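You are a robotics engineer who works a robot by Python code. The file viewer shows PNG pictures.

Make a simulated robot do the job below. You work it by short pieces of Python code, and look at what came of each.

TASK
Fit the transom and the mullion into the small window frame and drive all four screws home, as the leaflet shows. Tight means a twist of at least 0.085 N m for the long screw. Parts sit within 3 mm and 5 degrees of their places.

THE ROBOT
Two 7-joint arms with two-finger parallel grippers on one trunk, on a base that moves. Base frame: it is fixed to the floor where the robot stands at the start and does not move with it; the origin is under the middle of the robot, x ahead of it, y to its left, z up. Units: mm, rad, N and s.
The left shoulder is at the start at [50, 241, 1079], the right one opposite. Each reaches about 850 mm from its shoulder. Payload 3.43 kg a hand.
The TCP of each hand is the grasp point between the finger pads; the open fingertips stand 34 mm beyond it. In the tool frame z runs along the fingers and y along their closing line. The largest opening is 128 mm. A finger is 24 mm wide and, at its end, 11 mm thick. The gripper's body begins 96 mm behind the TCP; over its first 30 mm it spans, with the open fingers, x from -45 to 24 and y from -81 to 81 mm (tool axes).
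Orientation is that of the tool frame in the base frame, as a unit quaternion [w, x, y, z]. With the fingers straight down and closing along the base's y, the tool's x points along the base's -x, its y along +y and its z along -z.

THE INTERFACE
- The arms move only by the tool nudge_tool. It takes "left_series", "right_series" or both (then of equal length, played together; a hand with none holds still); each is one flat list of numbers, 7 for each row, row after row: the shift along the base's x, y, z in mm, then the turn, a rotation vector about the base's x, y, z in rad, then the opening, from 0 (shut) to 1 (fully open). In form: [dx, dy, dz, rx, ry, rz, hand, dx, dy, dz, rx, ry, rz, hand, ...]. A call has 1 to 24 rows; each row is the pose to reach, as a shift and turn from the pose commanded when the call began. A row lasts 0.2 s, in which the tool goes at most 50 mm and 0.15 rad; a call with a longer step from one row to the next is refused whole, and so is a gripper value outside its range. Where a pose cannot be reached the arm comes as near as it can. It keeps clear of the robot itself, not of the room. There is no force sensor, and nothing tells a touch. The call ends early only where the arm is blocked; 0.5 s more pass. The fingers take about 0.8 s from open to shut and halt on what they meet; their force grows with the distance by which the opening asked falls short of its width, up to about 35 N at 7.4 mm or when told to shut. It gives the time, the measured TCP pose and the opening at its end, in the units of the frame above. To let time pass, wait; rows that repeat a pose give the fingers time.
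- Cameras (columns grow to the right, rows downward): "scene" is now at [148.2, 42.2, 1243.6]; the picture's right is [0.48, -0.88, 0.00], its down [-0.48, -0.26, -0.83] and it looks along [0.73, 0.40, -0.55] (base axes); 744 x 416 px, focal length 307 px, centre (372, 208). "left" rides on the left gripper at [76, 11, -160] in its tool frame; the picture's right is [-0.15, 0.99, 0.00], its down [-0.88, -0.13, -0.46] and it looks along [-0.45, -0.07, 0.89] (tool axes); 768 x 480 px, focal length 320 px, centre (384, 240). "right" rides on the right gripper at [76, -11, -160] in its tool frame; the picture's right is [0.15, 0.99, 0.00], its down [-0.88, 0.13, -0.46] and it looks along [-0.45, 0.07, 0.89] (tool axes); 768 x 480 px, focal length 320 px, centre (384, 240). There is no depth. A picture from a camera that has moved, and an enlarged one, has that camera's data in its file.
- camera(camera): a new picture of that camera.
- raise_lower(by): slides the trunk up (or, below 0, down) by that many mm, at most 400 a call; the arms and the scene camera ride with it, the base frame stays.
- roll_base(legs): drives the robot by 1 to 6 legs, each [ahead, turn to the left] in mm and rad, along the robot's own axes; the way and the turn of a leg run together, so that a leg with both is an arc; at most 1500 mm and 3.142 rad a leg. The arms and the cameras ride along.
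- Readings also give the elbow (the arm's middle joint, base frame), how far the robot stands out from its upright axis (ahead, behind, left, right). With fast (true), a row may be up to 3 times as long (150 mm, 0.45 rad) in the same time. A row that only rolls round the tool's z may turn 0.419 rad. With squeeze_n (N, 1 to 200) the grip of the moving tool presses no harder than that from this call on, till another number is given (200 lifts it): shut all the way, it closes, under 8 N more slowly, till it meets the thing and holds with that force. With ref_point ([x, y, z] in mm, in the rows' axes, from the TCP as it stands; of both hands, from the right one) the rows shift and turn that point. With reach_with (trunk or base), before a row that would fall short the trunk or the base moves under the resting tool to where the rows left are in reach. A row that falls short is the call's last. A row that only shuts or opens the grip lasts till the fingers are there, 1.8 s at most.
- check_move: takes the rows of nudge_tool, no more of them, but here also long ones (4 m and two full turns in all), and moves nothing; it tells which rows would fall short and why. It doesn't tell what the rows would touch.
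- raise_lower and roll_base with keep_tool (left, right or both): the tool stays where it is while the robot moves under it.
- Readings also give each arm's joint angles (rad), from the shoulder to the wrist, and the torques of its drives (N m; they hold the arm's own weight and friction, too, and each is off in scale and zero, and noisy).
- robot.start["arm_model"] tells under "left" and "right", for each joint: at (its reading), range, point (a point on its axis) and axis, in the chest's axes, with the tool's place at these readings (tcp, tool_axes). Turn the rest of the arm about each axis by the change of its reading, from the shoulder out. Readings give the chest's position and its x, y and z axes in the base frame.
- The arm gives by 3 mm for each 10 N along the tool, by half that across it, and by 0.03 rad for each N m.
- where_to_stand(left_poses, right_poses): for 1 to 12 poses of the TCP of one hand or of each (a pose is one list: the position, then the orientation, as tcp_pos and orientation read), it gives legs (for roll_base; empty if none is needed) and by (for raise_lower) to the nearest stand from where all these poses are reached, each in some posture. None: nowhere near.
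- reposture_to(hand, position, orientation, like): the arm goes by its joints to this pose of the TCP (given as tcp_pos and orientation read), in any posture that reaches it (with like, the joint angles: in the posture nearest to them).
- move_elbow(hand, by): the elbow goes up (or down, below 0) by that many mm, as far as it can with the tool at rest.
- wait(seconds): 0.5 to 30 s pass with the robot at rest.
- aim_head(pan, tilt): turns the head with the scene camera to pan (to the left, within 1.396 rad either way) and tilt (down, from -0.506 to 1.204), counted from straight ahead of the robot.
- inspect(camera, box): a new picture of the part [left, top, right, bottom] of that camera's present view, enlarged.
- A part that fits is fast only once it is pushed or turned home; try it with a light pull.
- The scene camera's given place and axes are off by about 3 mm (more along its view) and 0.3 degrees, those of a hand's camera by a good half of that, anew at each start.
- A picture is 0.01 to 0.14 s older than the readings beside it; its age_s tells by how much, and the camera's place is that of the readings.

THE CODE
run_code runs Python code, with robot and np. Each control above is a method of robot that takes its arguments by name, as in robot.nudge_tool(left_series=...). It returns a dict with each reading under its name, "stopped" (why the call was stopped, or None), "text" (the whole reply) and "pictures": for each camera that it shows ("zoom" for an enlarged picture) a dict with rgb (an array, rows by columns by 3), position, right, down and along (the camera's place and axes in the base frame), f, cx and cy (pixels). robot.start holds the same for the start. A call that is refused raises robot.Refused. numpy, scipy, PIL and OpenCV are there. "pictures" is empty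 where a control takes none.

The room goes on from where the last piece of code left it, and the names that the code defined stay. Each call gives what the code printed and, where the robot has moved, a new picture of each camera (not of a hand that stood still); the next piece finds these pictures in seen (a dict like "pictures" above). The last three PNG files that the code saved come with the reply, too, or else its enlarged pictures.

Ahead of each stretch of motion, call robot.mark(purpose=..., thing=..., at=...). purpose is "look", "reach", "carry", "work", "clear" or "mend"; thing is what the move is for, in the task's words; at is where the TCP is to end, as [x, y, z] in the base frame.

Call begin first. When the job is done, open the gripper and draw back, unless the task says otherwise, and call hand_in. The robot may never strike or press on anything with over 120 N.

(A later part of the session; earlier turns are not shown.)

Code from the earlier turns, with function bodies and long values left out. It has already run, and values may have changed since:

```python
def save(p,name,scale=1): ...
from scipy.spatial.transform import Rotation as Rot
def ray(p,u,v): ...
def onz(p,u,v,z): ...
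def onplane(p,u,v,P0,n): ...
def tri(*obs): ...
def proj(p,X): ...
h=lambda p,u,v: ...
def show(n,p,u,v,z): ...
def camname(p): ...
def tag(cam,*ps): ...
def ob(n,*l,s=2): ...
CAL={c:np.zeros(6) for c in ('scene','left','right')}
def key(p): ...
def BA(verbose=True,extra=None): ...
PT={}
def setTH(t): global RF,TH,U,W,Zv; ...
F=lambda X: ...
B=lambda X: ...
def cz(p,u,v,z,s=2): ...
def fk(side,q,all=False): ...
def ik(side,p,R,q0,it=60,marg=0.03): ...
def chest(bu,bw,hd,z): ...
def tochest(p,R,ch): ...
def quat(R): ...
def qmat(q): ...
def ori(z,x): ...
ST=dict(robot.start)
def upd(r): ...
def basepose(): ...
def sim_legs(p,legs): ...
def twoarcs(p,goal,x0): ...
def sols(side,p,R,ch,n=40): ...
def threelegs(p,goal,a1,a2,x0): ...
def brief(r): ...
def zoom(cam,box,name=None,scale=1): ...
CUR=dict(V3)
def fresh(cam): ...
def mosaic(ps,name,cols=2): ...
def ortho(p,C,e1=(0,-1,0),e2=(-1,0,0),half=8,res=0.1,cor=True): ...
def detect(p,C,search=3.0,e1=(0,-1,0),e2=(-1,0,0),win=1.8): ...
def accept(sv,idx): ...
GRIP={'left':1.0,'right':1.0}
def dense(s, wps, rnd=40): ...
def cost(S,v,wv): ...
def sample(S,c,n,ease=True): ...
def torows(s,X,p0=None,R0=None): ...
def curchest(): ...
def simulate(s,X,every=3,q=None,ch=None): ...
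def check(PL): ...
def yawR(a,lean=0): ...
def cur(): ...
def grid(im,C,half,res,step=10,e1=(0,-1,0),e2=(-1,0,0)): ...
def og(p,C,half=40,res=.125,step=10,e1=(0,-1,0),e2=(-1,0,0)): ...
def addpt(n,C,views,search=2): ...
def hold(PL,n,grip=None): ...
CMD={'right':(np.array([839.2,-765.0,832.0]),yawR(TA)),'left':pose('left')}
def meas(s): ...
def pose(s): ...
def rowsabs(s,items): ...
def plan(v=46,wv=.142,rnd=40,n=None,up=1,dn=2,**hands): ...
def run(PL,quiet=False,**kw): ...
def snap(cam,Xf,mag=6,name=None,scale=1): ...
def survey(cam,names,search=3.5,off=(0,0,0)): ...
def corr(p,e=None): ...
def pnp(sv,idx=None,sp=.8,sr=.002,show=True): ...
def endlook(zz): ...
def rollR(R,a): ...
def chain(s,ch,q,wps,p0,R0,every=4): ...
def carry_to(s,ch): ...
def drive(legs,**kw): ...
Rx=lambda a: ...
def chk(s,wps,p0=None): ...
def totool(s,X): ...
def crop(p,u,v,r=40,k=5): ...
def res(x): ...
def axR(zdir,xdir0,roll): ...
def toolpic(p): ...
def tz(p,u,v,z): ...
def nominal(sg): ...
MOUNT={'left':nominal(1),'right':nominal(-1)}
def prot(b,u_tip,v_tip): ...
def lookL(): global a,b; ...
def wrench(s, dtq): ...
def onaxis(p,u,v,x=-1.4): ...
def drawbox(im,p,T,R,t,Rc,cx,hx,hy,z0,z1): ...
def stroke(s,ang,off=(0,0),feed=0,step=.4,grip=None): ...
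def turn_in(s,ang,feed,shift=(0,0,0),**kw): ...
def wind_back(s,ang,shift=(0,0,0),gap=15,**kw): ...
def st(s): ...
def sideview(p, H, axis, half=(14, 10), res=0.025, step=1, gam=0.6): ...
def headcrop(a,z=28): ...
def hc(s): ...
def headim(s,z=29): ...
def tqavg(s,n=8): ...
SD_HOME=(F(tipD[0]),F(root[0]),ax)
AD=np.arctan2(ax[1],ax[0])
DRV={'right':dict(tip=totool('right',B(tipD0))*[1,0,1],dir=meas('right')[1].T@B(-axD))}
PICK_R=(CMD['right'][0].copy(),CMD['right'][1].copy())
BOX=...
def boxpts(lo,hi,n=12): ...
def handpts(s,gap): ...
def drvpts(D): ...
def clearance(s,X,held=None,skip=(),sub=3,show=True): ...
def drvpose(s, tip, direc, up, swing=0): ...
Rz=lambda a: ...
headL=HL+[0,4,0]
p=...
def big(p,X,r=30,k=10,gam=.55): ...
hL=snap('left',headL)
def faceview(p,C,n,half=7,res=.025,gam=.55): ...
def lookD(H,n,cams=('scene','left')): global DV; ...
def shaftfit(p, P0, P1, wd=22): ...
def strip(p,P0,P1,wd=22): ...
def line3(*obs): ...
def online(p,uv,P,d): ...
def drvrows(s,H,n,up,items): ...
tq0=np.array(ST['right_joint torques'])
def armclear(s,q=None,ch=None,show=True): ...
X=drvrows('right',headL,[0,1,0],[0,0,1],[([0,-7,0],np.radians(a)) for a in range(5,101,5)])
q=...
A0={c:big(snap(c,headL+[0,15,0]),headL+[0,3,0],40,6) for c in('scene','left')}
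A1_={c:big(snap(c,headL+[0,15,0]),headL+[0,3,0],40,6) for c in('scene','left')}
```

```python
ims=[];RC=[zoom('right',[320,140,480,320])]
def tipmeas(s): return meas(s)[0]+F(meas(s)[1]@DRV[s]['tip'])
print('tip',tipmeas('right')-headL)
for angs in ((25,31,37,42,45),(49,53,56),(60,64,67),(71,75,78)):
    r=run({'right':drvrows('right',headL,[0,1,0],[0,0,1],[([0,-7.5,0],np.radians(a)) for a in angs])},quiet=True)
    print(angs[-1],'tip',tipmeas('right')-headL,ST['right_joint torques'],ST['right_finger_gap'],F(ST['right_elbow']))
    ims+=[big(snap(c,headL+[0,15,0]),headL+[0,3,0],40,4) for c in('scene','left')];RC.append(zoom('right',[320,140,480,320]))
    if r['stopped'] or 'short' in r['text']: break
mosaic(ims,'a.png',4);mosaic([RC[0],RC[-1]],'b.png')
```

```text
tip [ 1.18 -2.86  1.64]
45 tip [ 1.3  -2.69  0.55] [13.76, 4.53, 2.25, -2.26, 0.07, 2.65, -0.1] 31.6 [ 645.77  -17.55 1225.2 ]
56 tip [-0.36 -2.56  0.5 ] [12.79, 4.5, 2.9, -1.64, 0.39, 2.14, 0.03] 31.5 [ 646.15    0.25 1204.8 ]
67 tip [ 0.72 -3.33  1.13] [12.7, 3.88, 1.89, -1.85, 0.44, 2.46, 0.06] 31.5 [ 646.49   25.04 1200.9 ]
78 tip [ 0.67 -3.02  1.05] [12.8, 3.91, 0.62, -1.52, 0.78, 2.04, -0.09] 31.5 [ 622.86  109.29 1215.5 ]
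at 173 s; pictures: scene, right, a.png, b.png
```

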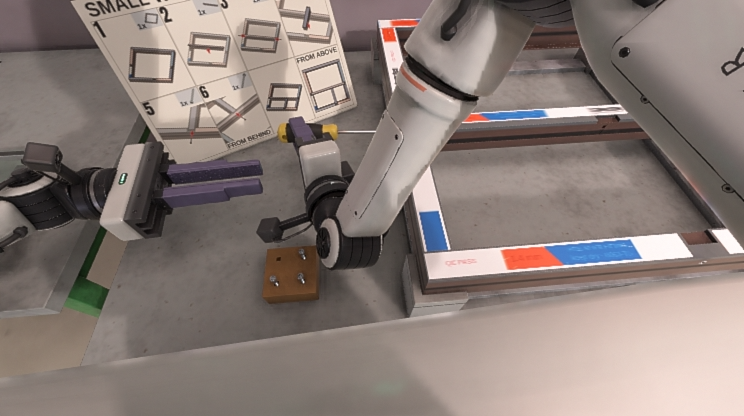

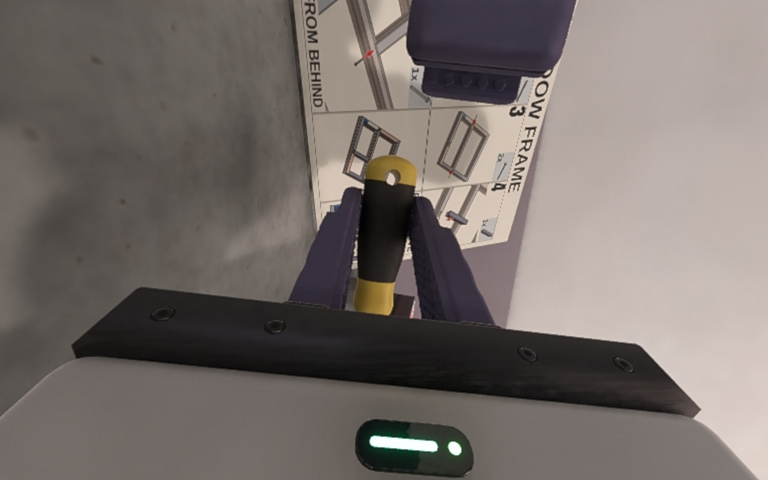

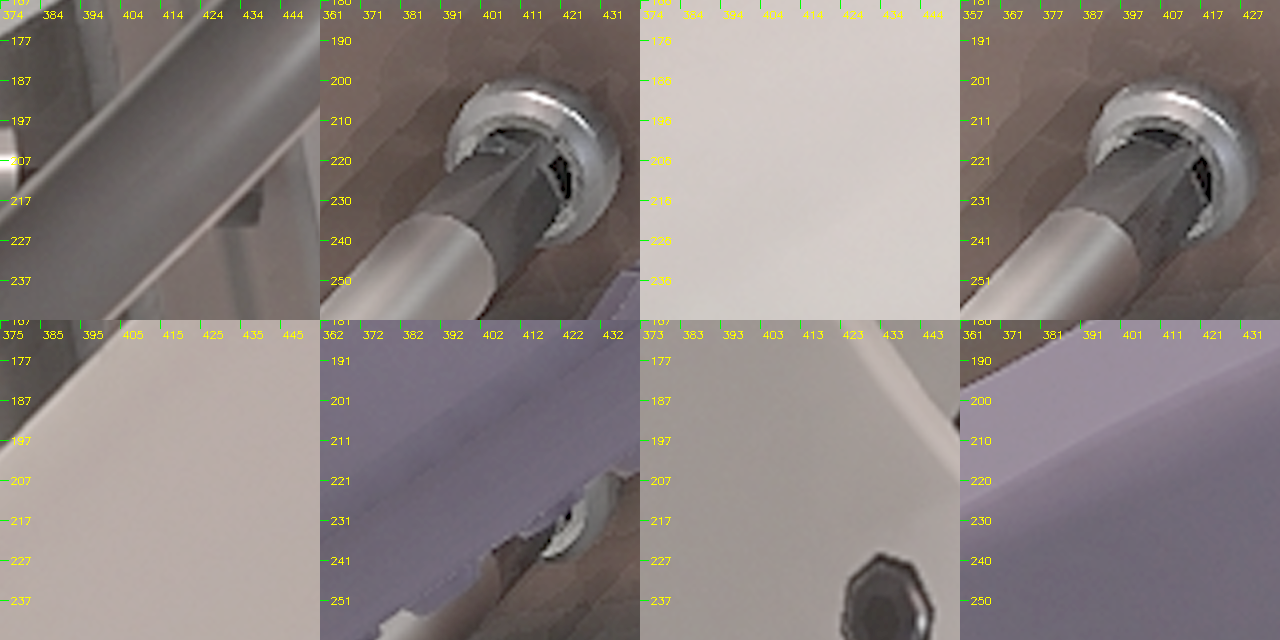

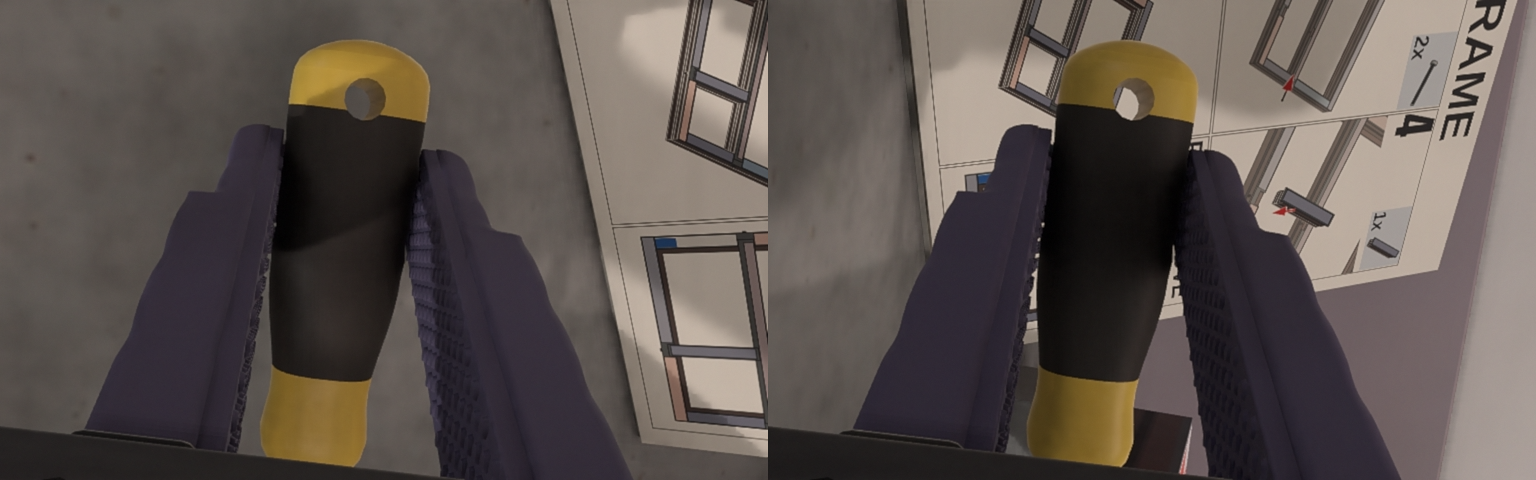

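```python
X=drvrows('right',headL,[0,1,0],[0,0,1],[([0,-2,0],np.radians(78)),([0,5,0],np.radians(78)),([0,11,0],np.radians(75))]+[([0,14,0],np.radians(a)) for a in (68,60,52,44,36,28,21,16,14)])
r=run({'right':X})
h2=snap('left',headL);s2=snap('scene',headL+[0,15,0])
def recenter(p,C,n,guess):
    return np.array(C)+np.array(guess)
mosaic([faceview(hL,headL+[1,0,-3.7],[0,1,0]),faceview(h2,headL+[1,0,-3.7],[0,1,0]),big(s2,headL+[0,5,0],56,5)],'a.png',3)
```

```text
t 175.4 stopped None base [281.14 231.32   0.05] chest z 1139.3 out [580.0, 280.0, 578.0, 315.0]
left tcp [700.35 393.77 934.8 ] z [0.096, -0.994, -0.047] x [0.001, -0.047, 0.999] gap 22.1 elb [ 418.53  751.97 1039.1 ]
   q [0.782, 1.115, -1.176, 1.689, -0.234, 0.977, -1.883] tq [9.09, 6.2, 5.71, 2.2, 0.99, 0.4, -0.04]
right tcp [816.72 329.11 916.7 ] z [0.231, 0.293, -0.928] x [-0.043, 0.956, 0.292] gap 31.3 elb [ 641.68   -0.43 1230.4 ]
   q [1.899, 0.077, -2.051, 1.379, -1.278, 0.852, -0.312] tq [16.42, 1.69, 6.05, -2.18, -0.12, -0.67, -0.05]
  > right joints allow a turn about the tool's z of: [3.665, -2.618]
right meas-cmd [-0.26  0.02  1.4 ] [-2.81  0.17 -1.42]
at 175 s; pictures: scene, right, a.png
```

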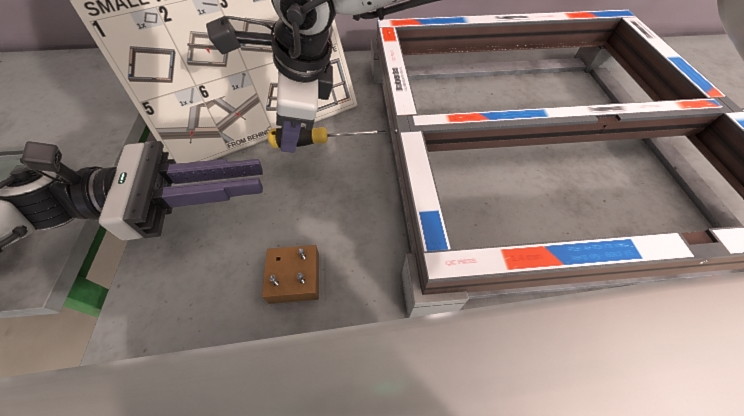

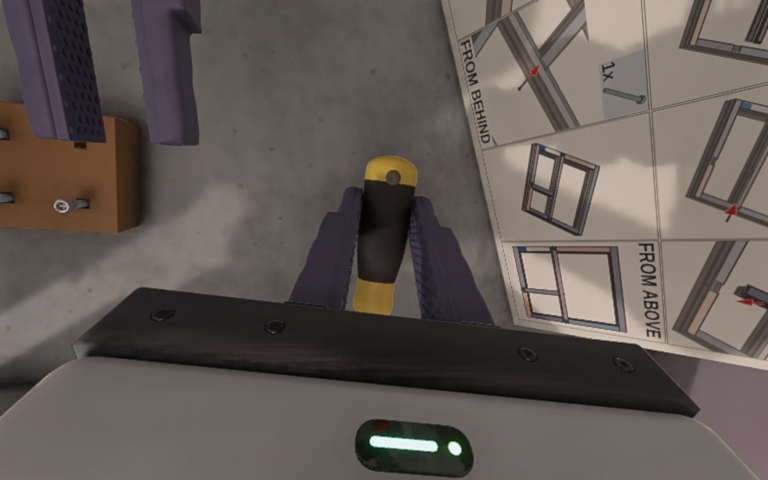

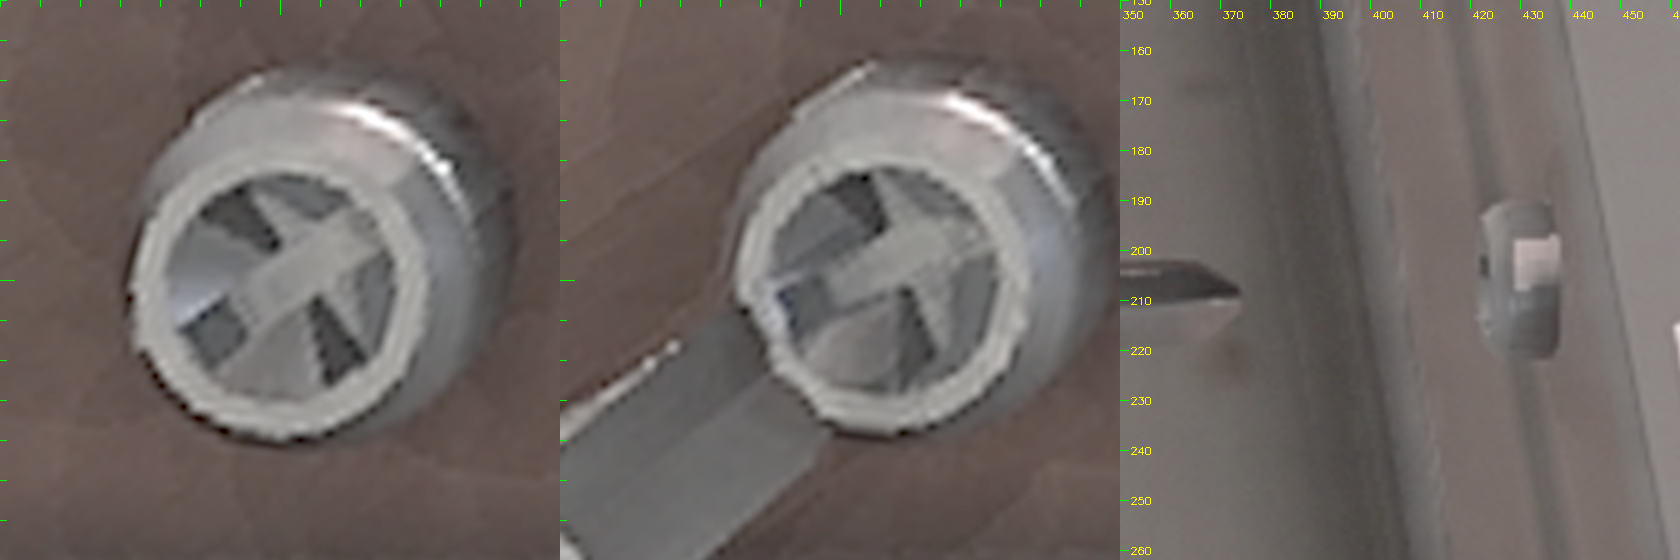

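```python
Rput=Rz(np.pi/2-AD)@PICK_R[1];pput=np.array([812,340,PICK_R[0][2]+1.0])
D=DRV['right'];print('tip at',pput+F(Rput@D['tip']),'belly',pput+F(Rput@(D['tip']-D['dir']*166)))
PL=plan(v=26,rnd=15,dn=3,right=[(pput+[0,0,25],Rput,0),(pput,None,0)]);clearance('right',PL['right'],drvpts(D));print(len(PL['right']))
robot.mark(purpose="carry", thing="screwdriver, laid down for the other hand", at=B(pput).tolist())
r=run(PL)
e1=snap('scene',[812,260,795],3);e2=snap('left',[812,200,790],4);mosaic([e1,e2],'a.png')
```

```text
tip at [814.64 180.82 788.43] belly [810.43 346.2  802.2 ]
right clearance {('held', 'left'): (15.4, 0), ('held', 'leftlip'): (20.3, 1), ('held', 'table'): (-1.8, 5), ('hand', 'table'): (5.9, 5)}
6
t 177.0 stopped None base [281.14 231.32   0.05] chest z 1139.3 out [600.0, 280.0, 578.0, 307.0]
left tcp [700.47 393.83 934.8 ] z [0.1, -0.994, -0.048] x [0.002, -0.048, 0.999] gap 22.1 elb [ 418.53  751.97 1039.1 ]
   q [0.784, 1.115, -1.176, 1.689, -0.234, 0.977, -1.883] tq [8.79, 5.58, 5.77, 2.21, 0.98, 0.35, -0.03]
right tcp [812.19 340.01 822.9 ] z [0.008, 0.372, -0.928] x [-0.0, 0.928, 0.372] gap 31.3 elb [ 652.32   15.75 1135.  ]
   q [1.588, 0.04, -1.967, 1.08, -1.133, 0.908, -0.628] tq [16.39, 0.47, 6.04, -0.96, 0.13, -0.59, -0.05]
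  > right joints allow a turn about the tool's z of: [4.014, -2.443]
right meas-cmd [0.19 0.01 1.34] [-2.91 -7.86 -1.  ]
at 177 s; pictures: scene, right, a.png
```

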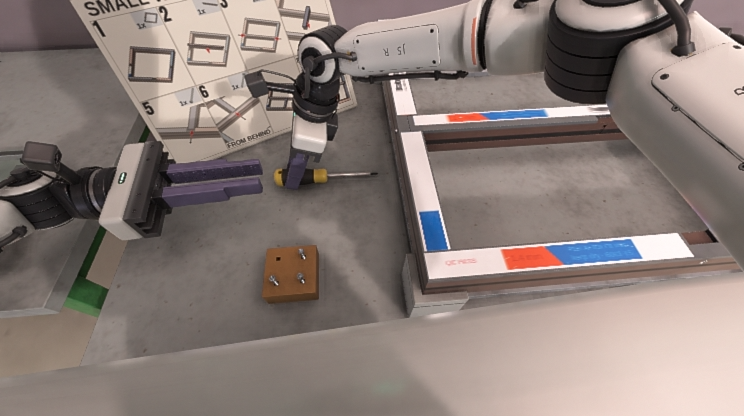

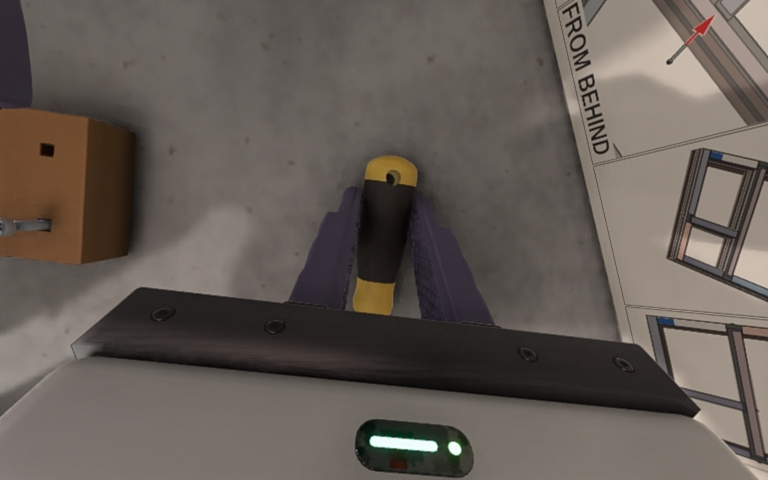

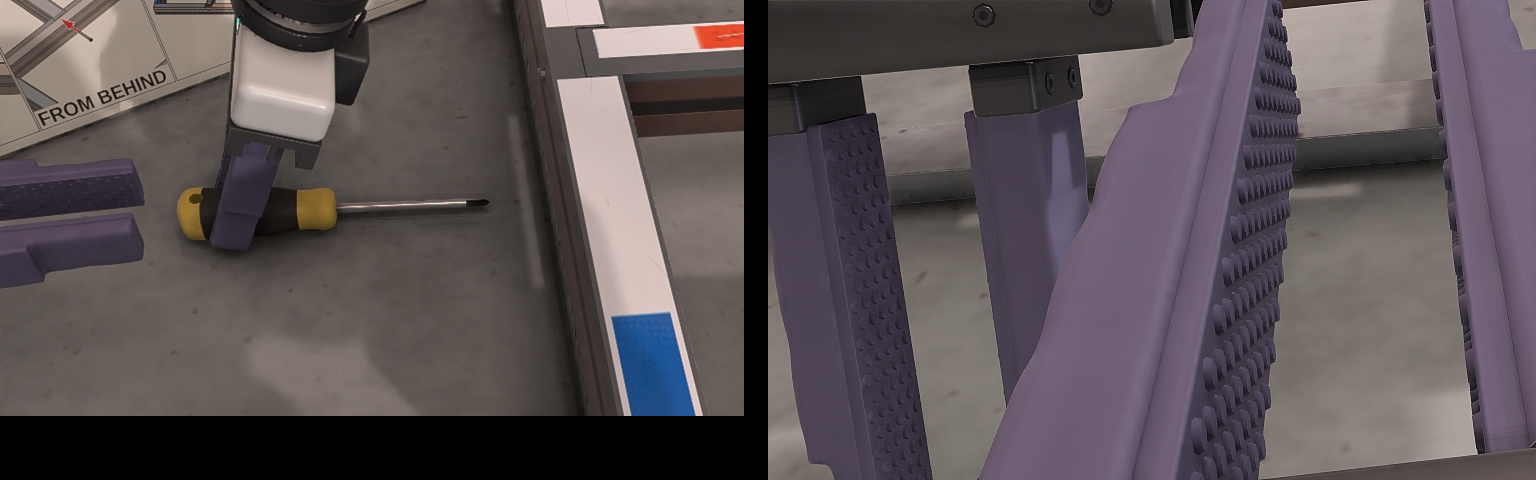

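```python
import inspect as _insp
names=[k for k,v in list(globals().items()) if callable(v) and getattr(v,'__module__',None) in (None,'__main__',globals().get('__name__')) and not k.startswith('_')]
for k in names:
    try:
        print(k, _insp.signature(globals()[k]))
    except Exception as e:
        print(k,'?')
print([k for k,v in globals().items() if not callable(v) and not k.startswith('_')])
```

```text
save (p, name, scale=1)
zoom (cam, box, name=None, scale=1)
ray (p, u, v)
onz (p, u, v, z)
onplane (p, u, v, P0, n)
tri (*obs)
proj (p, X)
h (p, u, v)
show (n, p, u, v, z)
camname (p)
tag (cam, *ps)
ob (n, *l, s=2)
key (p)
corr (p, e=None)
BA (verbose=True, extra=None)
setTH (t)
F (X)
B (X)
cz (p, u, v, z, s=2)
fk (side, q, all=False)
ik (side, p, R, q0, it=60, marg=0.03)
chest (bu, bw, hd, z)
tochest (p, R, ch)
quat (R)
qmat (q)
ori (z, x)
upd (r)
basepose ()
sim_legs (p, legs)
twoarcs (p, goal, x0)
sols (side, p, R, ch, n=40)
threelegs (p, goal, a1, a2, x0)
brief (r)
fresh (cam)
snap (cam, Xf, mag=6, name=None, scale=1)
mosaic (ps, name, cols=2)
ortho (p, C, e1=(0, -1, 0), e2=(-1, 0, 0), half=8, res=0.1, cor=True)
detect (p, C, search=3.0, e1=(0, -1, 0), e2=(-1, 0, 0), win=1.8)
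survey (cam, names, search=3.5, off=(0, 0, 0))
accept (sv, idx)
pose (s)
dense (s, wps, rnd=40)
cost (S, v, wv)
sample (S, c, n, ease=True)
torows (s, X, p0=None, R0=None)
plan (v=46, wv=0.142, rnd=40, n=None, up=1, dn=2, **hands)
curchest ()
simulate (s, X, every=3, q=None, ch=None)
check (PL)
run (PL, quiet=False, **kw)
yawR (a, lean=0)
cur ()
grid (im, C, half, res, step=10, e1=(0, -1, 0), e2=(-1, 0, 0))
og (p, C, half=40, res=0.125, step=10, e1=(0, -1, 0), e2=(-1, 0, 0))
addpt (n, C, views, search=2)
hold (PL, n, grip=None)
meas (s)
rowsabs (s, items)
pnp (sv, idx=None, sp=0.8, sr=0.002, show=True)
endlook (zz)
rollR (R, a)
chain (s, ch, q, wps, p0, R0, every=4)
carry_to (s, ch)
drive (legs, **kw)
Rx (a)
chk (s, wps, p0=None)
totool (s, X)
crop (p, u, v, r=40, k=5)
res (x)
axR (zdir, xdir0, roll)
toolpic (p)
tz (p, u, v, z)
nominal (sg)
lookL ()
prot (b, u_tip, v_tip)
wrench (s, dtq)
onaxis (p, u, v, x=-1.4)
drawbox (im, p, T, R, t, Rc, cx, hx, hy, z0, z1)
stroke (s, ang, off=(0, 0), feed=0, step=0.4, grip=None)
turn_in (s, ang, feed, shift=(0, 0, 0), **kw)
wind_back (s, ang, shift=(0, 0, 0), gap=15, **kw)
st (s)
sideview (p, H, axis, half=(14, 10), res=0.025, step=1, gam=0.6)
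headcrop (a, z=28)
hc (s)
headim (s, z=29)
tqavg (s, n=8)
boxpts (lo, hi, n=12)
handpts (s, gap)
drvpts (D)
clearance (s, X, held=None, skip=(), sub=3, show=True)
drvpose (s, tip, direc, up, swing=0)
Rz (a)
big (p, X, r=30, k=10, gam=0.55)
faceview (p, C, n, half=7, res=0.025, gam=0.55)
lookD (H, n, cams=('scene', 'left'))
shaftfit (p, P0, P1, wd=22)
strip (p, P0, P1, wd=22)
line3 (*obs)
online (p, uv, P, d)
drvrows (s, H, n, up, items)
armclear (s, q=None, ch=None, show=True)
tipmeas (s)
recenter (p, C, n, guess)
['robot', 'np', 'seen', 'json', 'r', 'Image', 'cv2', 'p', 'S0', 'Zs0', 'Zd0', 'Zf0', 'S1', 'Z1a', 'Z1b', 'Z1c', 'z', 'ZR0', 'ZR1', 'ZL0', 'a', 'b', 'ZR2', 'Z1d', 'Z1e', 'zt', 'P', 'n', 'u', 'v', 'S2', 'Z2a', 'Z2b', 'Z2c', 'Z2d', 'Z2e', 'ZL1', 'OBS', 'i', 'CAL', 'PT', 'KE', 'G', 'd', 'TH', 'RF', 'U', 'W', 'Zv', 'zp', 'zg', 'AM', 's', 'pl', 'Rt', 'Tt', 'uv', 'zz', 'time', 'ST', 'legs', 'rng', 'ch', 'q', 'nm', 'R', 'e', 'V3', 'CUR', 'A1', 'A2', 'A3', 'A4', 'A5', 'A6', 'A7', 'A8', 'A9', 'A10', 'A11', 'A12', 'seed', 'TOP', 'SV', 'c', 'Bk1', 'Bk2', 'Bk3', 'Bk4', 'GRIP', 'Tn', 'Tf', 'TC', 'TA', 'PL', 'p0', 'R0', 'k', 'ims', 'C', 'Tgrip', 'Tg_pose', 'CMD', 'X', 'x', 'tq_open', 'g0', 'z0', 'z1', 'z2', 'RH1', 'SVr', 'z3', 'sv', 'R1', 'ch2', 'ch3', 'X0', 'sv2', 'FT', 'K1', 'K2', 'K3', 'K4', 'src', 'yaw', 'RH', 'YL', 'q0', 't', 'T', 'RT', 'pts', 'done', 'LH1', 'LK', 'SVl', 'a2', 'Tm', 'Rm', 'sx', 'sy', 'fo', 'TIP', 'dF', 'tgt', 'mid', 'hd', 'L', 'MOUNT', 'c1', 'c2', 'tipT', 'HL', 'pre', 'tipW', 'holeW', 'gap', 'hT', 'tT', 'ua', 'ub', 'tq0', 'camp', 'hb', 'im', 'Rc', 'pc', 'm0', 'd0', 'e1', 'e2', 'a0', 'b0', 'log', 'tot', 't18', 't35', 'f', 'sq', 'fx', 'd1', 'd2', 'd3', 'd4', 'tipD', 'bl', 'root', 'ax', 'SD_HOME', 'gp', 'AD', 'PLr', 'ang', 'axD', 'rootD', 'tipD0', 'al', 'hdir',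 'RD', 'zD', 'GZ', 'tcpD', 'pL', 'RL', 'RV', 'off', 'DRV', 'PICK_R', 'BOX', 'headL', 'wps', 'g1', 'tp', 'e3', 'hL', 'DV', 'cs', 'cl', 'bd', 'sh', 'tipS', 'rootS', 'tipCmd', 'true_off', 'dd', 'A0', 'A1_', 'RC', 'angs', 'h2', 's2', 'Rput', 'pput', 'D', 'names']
at 177 s; pictures: none, as the robot has not moved
```

```python
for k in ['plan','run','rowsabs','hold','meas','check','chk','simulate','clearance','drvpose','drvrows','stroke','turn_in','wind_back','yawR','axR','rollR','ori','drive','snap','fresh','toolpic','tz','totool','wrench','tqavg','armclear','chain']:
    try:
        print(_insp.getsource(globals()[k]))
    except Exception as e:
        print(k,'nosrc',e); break
print(BOX)
print(DRV, MOUNT, SD_HOME, PICK_R)
print(CMD, GRIP)
p=fresh('scene'); save(p,'scene',2)
```

```text
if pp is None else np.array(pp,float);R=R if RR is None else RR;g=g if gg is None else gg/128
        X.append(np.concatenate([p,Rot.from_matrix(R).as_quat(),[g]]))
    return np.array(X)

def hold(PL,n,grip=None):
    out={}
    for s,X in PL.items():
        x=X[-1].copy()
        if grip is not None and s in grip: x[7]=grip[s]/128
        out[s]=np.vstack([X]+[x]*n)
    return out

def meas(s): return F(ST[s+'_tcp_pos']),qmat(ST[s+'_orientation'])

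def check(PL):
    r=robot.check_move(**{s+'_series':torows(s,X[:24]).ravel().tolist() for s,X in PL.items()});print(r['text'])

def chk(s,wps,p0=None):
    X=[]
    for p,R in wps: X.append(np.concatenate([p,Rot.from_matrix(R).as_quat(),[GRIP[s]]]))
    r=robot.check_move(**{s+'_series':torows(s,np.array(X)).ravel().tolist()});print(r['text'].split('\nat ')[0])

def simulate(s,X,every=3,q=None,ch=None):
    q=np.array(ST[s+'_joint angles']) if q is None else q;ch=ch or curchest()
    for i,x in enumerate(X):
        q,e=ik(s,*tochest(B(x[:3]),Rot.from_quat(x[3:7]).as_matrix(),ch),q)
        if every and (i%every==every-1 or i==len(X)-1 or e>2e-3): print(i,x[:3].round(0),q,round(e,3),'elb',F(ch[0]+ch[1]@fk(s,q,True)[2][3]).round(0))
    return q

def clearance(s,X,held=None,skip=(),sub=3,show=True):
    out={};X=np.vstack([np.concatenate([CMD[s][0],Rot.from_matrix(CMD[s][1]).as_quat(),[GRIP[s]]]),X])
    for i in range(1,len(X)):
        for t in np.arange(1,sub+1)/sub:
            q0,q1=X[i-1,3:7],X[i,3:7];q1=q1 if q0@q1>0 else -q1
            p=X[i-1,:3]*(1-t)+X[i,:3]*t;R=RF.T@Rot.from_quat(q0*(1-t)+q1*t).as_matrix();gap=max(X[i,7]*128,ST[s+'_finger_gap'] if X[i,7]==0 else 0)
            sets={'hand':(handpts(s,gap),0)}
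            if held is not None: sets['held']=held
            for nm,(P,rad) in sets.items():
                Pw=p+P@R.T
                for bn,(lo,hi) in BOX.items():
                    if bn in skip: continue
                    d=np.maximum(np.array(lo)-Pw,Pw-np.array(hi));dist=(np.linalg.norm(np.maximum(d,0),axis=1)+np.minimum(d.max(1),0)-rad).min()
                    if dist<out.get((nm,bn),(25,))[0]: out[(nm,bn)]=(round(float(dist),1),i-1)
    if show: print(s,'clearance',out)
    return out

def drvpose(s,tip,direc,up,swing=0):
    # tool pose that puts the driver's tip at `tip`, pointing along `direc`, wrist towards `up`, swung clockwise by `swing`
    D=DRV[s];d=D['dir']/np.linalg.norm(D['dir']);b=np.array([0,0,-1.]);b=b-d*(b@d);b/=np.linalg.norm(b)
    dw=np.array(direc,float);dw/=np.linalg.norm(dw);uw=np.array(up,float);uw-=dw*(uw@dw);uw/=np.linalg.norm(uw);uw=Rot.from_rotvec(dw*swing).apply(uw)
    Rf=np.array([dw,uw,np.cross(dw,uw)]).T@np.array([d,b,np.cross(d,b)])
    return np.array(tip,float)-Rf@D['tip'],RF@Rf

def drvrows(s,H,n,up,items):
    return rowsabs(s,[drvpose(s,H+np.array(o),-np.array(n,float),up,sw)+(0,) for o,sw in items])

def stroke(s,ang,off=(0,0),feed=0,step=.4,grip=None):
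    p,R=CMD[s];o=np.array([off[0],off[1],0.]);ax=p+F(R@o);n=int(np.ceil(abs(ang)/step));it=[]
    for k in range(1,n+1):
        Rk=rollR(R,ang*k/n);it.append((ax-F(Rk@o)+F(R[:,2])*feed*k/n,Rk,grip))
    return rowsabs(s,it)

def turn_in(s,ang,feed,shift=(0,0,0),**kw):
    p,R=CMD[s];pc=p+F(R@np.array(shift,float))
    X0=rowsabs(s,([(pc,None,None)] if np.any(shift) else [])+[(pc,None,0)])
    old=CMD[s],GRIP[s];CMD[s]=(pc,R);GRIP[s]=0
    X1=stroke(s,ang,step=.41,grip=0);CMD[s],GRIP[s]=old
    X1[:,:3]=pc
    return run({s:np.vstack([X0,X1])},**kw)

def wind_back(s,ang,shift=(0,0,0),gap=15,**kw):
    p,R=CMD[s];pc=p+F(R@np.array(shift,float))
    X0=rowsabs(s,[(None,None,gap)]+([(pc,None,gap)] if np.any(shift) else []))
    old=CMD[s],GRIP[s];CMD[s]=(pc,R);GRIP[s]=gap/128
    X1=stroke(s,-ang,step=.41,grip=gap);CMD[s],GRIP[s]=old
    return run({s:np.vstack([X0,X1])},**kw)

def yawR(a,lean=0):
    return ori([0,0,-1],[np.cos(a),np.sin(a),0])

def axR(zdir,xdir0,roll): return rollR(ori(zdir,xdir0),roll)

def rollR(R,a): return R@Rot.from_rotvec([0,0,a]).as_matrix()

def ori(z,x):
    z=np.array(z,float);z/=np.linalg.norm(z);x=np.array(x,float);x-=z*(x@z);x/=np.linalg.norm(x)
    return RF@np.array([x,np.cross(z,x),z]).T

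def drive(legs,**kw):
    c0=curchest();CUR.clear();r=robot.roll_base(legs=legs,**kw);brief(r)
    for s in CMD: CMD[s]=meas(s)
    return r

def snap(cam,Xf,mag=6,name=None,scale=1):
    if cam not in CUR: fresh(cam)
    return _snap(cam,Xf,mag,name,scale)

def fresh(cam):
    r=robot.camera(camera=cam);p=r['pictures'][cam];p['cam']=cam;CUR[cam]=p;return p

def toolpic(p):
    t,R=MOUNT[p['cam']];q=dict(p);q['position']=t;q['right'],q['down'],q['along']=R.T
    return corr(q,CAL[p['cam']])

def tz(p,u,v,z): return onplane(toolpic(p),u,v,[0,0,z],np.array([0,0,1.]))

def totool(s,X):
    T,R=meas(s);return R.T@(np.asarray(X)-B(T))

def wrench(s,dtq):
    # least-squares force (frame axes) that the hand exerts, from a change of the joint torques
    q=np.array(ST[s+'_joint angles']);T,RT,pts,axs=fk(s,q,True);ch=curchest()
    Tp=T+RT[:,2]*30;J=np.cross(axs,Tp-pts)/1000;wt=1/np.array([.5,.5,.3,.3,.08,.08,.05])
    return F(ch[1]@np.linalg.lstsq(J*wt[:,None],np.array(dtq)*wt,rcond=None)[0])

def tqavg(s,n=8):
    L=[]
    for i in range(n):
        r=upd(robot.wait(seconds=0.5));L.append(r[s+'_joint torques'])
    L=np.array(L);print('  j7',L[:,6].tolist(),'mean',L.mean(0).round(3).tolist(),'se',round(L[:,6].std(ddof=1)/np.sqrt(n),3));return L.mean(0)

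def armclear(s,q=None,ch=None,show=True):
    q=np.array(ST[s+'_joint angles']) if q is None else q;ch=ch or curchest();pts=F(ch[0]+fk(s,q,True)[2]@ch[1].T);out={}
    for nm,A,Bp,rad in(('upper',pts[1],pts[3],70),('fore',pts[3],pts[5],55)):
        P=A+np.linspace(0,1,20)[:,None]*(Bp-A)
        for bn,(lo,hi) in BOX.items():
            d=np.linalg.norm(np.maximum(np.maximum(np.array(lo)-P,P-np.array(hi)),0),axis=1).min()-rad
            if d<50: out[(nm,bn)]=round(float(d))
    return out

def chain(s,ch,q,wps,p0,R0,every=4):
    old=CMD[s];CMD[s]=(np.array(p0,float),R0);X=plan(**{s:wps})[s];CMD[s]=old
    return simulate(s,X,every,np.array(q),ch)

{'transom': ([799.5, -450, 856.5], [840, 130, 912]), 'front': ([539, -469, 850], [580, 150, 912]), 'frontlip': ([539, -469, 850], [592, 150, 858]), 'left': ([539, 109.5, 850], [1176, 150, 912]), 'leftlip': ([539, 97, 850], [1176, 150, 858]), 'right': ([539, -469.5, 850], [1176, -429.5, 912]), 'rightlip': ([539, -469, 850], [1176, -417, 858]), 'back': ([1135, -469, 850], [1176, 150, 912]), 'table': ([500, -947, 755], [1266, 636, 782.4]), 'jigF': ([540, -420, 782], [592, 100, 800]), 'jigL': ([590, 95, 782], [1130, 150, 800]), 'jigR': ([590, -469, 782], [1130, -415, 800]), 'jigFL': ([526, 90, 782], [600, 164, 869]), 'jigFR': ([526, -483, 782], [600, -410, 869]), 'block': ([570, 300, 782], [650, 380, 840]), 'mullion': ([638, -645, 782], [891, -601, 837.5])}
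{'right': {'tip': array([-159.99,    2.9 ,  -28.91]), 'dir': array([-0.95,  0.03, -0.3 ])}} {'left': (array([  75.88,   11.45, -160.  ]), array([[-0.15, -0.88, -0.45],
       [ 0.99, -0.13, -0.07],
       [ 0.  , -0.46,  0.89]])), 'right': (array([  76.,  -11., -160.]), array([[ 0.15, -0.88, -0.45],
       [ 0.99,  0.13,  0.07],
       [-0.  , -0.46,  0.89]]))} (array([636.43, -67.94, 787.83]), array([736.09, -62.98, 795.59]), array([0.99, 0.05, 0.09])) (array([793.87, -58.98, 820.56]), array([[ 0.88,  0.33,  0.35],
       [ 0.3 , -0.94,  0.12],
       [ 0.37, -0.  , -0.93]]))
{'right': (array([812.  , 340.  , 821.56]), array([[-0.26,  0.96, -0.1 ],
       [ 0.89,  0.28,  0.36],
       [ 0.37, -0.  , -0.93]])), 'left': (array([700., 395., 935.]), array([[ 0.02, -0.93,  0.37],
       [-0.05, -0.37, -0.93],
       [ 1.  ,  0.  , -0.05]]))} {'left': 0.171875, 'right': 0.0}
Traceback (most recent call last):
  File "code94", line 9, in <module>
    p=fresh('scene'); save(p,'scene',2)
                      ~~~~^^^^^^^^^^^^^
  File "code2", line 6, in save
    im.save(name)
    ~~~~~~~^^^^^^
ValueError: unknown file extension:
at 177 s; pictures: none, as the robot has not moved
```

```python
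save(CUR['scene'],'scene.png',2)
```

```text
at 177 s; pictures: scene.png
```

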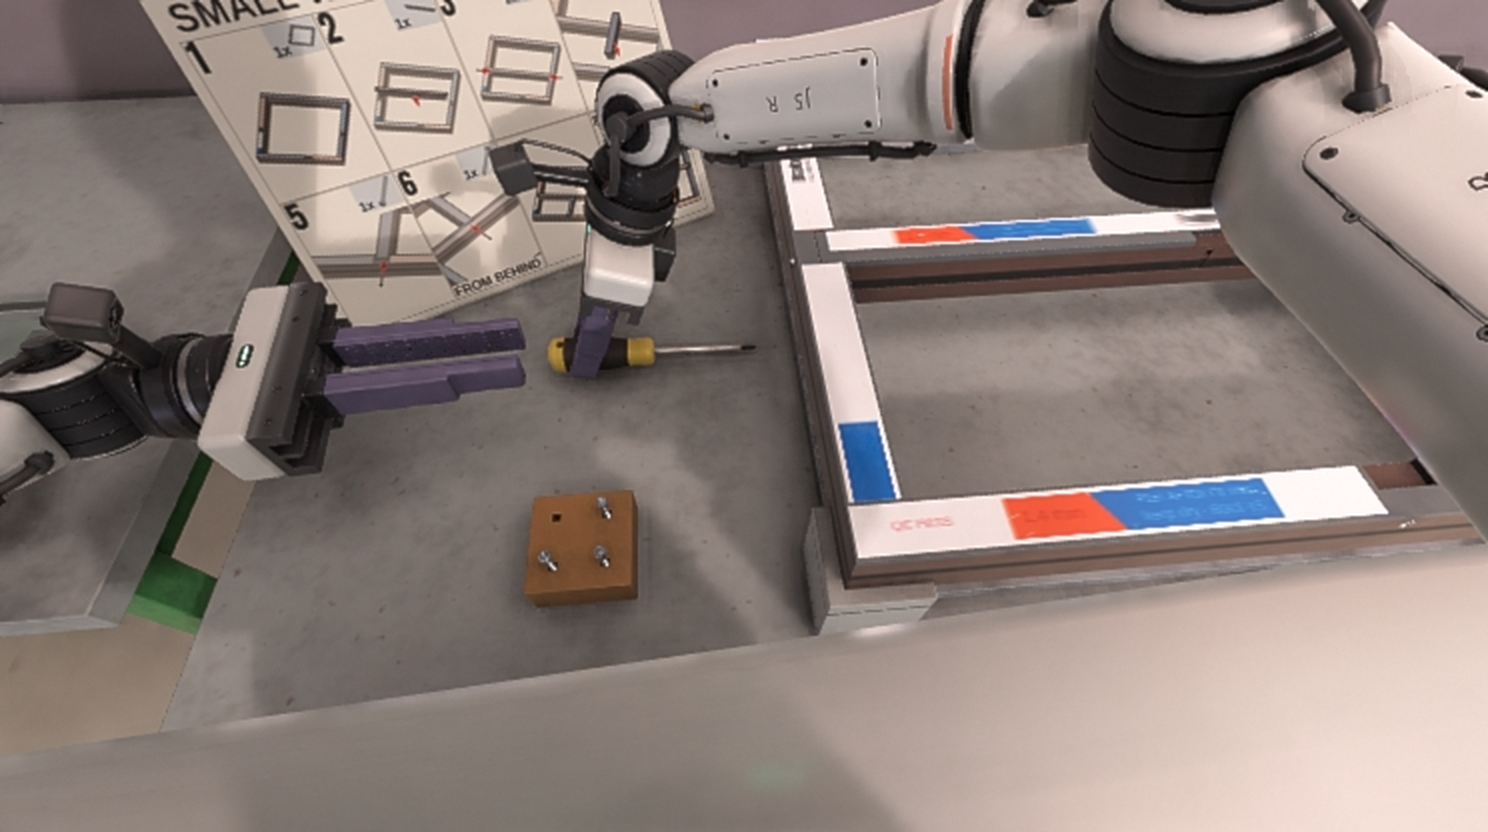

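```python
def hh(XL,XR,heldL=None,heldR=None):
    from scipy.spatial import cKDTree
    best=(1e9,)
    for i,(a,b) in enumerate(zip(XL,XR)):
        PLp=a[:3]+handpts('left',max(a[7]*128,8))@(RF.T@Rot.from_quat(a[3:7]).as_matrix()).T
        PRp=b[:3]+handpts('right',max(b[7]*128,8))@(RF.T@Rot.from_quat(b[3:7]).as_matrix()).T
        d=cKDTree(PLp).query(PRp)[0].min()
        if d<best[0]: best=(round(float(d),1),i)
    print('hand-hand',best);return best
def still(s,n): return rowsabs(s,[(None,None,None)]*n)
print({k:np.round(F(PT[k]),1).tolist() for k in PT if k.startswith('s_')})
print(sorted(PT))
S2=F(PT['s_2']);RS=yawR(np.pi/2)
p,R=CMD['right'];zf=F(R[:,2])
old=GRIP['right'];GRIP['right']=50/128
PL=plan(right=[(p-zf*50,None,50),((720,318,905),RS,30),((S2[0],S2[1],892),RS,22)],rnd=25)
GRIP['right']=old
X=np.vstack([rowsabs('right',[(None,None,50)]),PL['right']]);PL={'right':X}
print(len(X));clearance('right',X);hh(still('left',len(X)),X);simulate('right',X);check(PL)
```

```text
{'s_0': [590.3, 319.8, 839.3], 's_1': [590.1, 359.9, 839.5], 's_2': [630.3, 319.8, 839.3], 's_3': [630.1, 359.8, 839.6]}
['FH', 'LH', 'Thole', 'g_Mb', 'g_Tb', 'g_b3', 'g_b4', 'g_j1', 'g_j2', 'g_j3', 'g_j4', 'k_1', 'k_2', 'k_3', 'k_4', 'p_M1', 'p_M2', 'p_Mt1', 'p_Mt2', 'p_Mt3', 'p_Mt4', 'p_T1', 'p_T2', 'p_T3', 'p_T4', 'p_Tb2', 'p_Tn1', 'p_Tn2', 'p_Tt1', 'p_Tt2', 's_0', 's_1', 's_2', 's_3', 't_FL', 't_FLt', 't_FR', 't_L1', 't_L2', 't_L3', 't_L4', 't_R1', 't_R2', 't_R3', 't_R4', 't_Rb1', 't_Rb2', 't_blua', 't_blub', 't_reda', 't_redb', 't_redc', 't_redd', 't_tp1', 't_tp2', 't_tp3', 't_tp4']
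8
right clearance {('hand', 'table'): (5.9, 0), ('hand', 'block'): (21.0, 7)}
hand-hand (30.5, 6)
2 [792. 321. 876.] [ 1.74  0.09 -1.97  1.25 -1.12  1.   -0.51] 0.0 elb [ 651.   -1. 1185.]
5 [675. 319. 899.] [ 1.97 -0.06 -2.02  1.54 -1.12  1.15 -0.1 ] 0.0 elb [ 629.   45. 1250.]
7 [630. 320. 892.] [ 2.01 -0.08 -2.02  1.69 -1.14  1.08  0.04] 0.0 elb [ 624.   50. 1261.]
every row is in reach
at 177 s; pictures: scene
```

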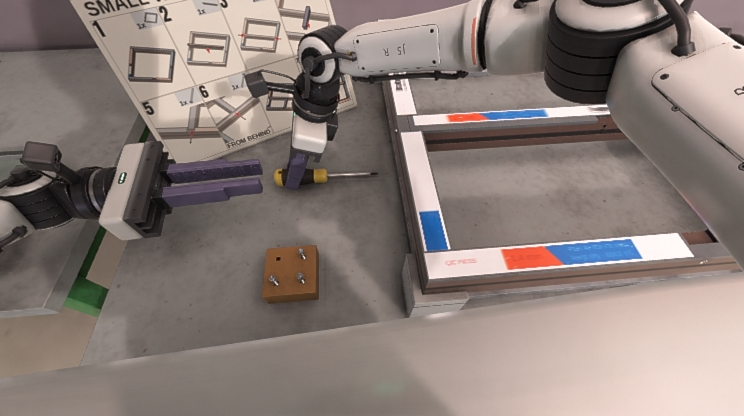

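```python
robot.mark(purpose='reach',thing='screw for the right side',at=B([S2[0],S2[1],866.3]).tolist())
r=run(PL)
a=snap('right',[S2[0],S2[1],850],3,'a.png');b=snap('left',[S2[0],S2[1],850],4,'b.png');c=snap('scene',[812,280,800],3.5,'c.png')
```

```text
t 179.8 stopped None base [281.77 231.34   0.05] chest z 1140.5 out [487.0, 280.0, 578.0, 296.0]
left tcp [700.35 393.77 934.9 ] z [0.1, -0.994, -0.047] x [0.001, -0.047, 0.999] gap 22.1 elb [ 418.53  751.97 1039.1 ]
   q [0.782, 1.114, -1.176, 1.688, -0.234, 0.977, -1.885] tq [9.1, 6.49, 5.69, 2.39, 0.97, 0.33, 0.0]
right tcp [631.01 319.67 893.6 ] z [0.0, 0.0, -1.0] x [0.002, 1.0, 0.0] gap 26.3 elb [ 622.96   50.52 1265.1 ]
   q [2.012, -0.08, -2.025, 1.691, -1.133, 1.075, 0.037] tq [13.15, 2.99, 5.33, -2.1, -0.02, -0.14, -0.04]
  > right joints allow a turn about the tool's z of: [1.745, -3.142]
right meas-cmd [ 0.73 -0.15  1.6 ] [ 0.    0.   -1.89]
at 180 s; pictures: scene, right, a.png, b.png, c.png
```

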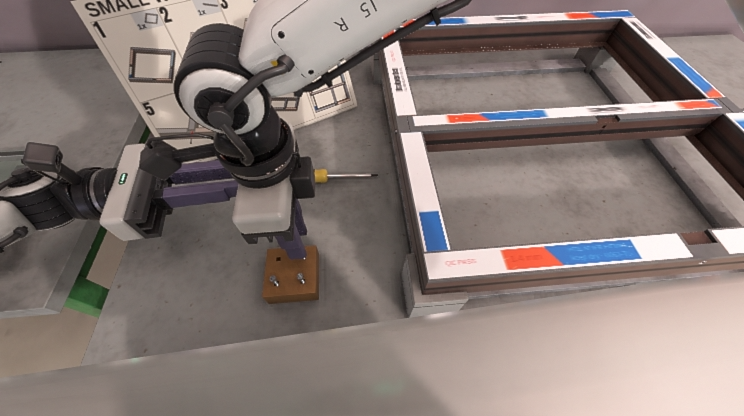

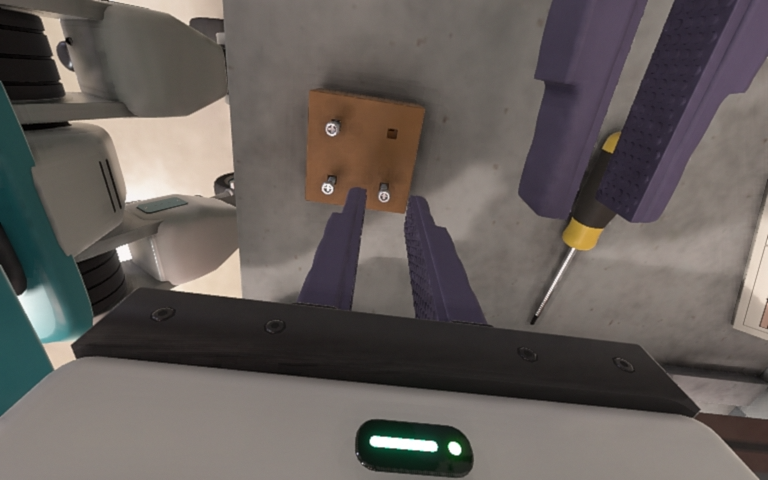

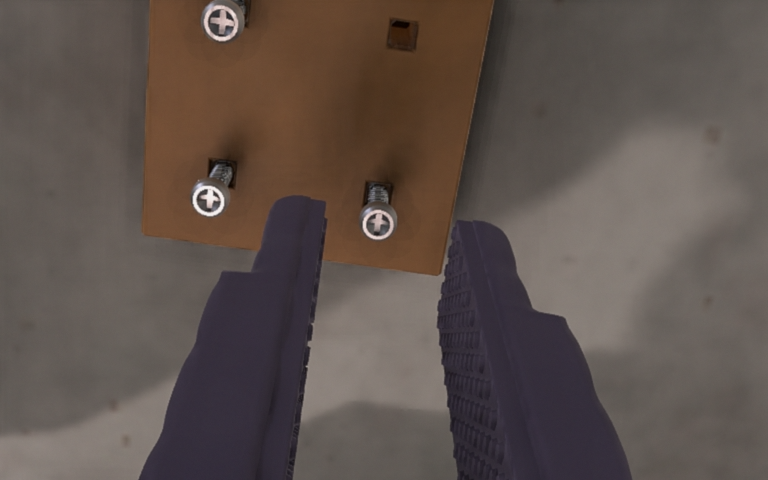

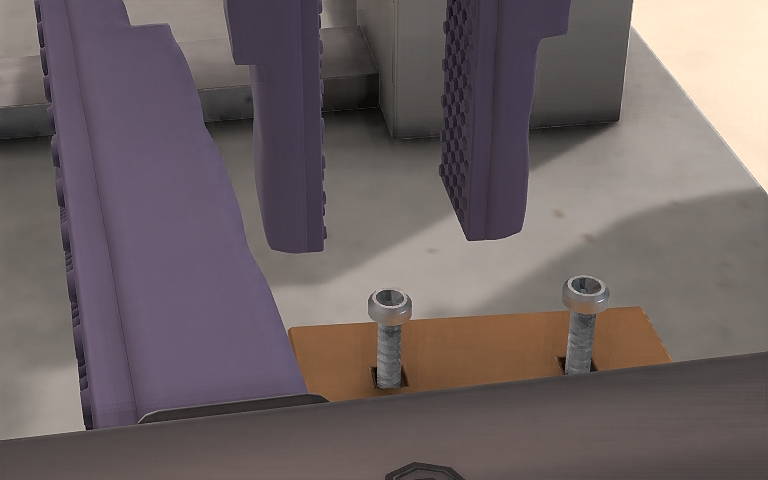

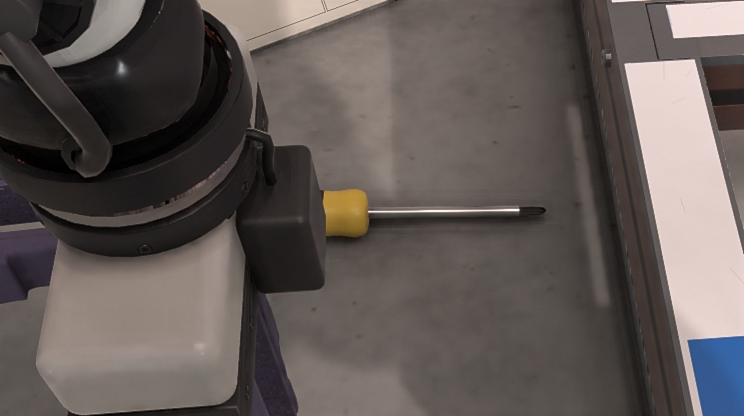

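```python
print({k:np.round(v,4).tolist() for k,v in CAL.items()})
a=snap('right',[S2[0],S2[1]+5,850],6,'a.png')
T,R=meas('right');print(ST['right_finger_gap'])
for sy in(-1,1): print(proj(toolpic(a),np.array([11.94,sy*ST['right_finger_gap']/2,31])))
print(proj(corr(a),PT['s_2']))
```

```text
{'scene': [-1.043, 4.2931, -2.1757, 0.0013, 0.0031, -0.001], 'left': [0.8099, 1.0373, -0.3063, 0.0007, -0.0009, 0.0012], 'right': [-0.9515, 0.0669, -1.1937, -0.0007, -0.0004, 0.0003]}
26.3
[264.64 212.53]
[512.91 247.92]
[376.98 249.88]
at 180 s; pictures: a.png
```

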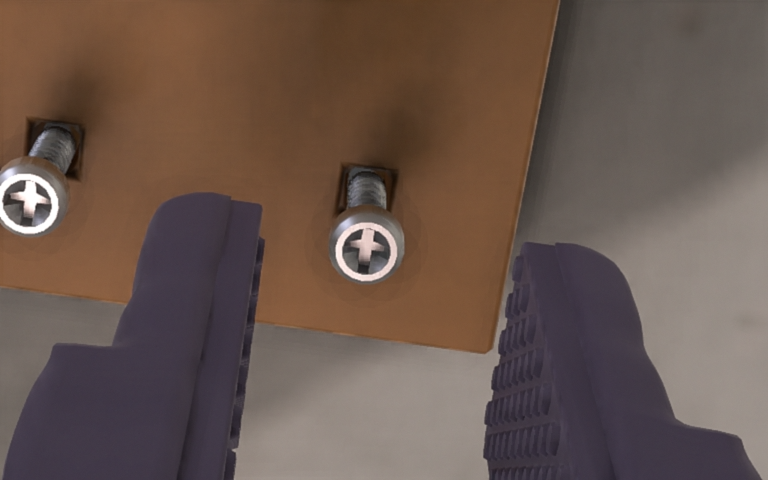

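```python
c1=tz(a,262,204.5,31);c2=tz(a,525,242,31);print(c1,c2)
m=(c1+c2)/2;t,Rm=MOUNT['right'];MOUNT['right']=(t+np.array([11.94-m[0],-m[1],0]),Rm);print(MOUNT['right'][0])
zh=T[2]-839.4
for zz in (zh-1,zh,zh+1): print(zz,tz(a,366.3,252.5,zz))
# ring diameter as range check
print('cam world says',totool('right',B(cz(a,366.3,252.5,839.4,1))) if False else F(onz(corr(a),366.3,252.5,839.4)), 'PT',S2,'T',T,'CMD',CMD['right'][0])
b=snap('left',[S2[0],S2[1]+5,850],6,'b.png')
for sy in(-1,1): print(proj(corr(b),B(T)+R@np.array([11.94,sy*13.95,31])))
print(proj(corr(b),PT['s_2']))
```

```text
[ 12.76 -13.53  31.  ] [12.77 14.29 31.  ]
[  75.17  -11.38 -160.  ]
53.200000000000045 [ 0.58 -1.25 53.2 ]
54.200000000000045 [ 0.23 -1.2  54.2 ]
55.200000000000045 [-0.12 -1.14 55.2 ]
cam world says [629.07 319.36 839.4 ] PT [630.28 319.82 839.26] T [631.01 319.67 893.6 ] CMD [630.28 319.82 892.  ]
[498.57 189.02]
[281.59 204.12]
[377.25 282.93]
at 180 s; pictures: b.png
```

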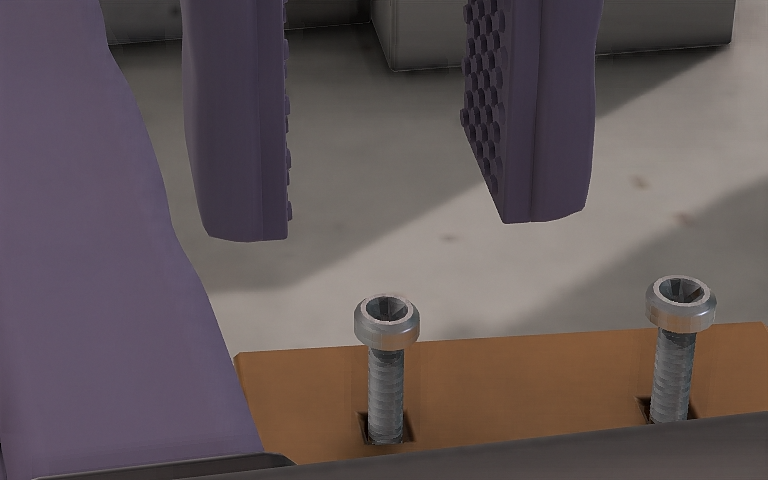

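```python
g=CMD['right'][0]+[-1.1,0.6,0];g[2]=865.0
X=rowsabs('right',[(g+[0,0,10],None,20),(g,None,18),(g,None,18),(g,None,0),(g,None,0),(g,None,0)])
r=run({'right':X})
a=snap('right',[S2[0],S2[1]+5,835],6,'a.png');b=snap('left',[S2[0],S2[1]+5,838],6,'b.png')
```

```text
t 181.8 stopped None base [281.02 231.98   0.05] chest z 1137.8 out [487.0, 280.0, 579.0, 297.0]
left tcp [700.32 393.67 934.8 ] z [0.096, -0.994, -0.047] x [0.001, -0.047, 0.999] gap 22.1 elb [ 417.52  751.74 1038.2 ]
   q [0.785, 1.119, -1.175, 1.693, -0.234, 0.976, -1.878] tq [8.99, 5.88, 5.69, 2.35, 0.95, 0.33, -0.02]
right tcp [629.64 320.7  865.4 ] z [0.0, 0.0, -1.0] x [-0.001, 1.0, 0.0] gap 8.3 elb [ 627.71   60.39 1254.1 ]
   q [1.99, -0.113, -2.079, 1.688, -1.152, 1.016, 0.051] tq [12.84, 3.11, 5.35, -1.96, 0.08, -0.04, -0.11]
  > right joints allow a turn about the tool's z of: [1.571, -3.142]
right meas-cmd [0.46 0.27 0.4 ] [0.   0.   0.91]
at 182 s; pictures: scene, right, a.png, b.png
```

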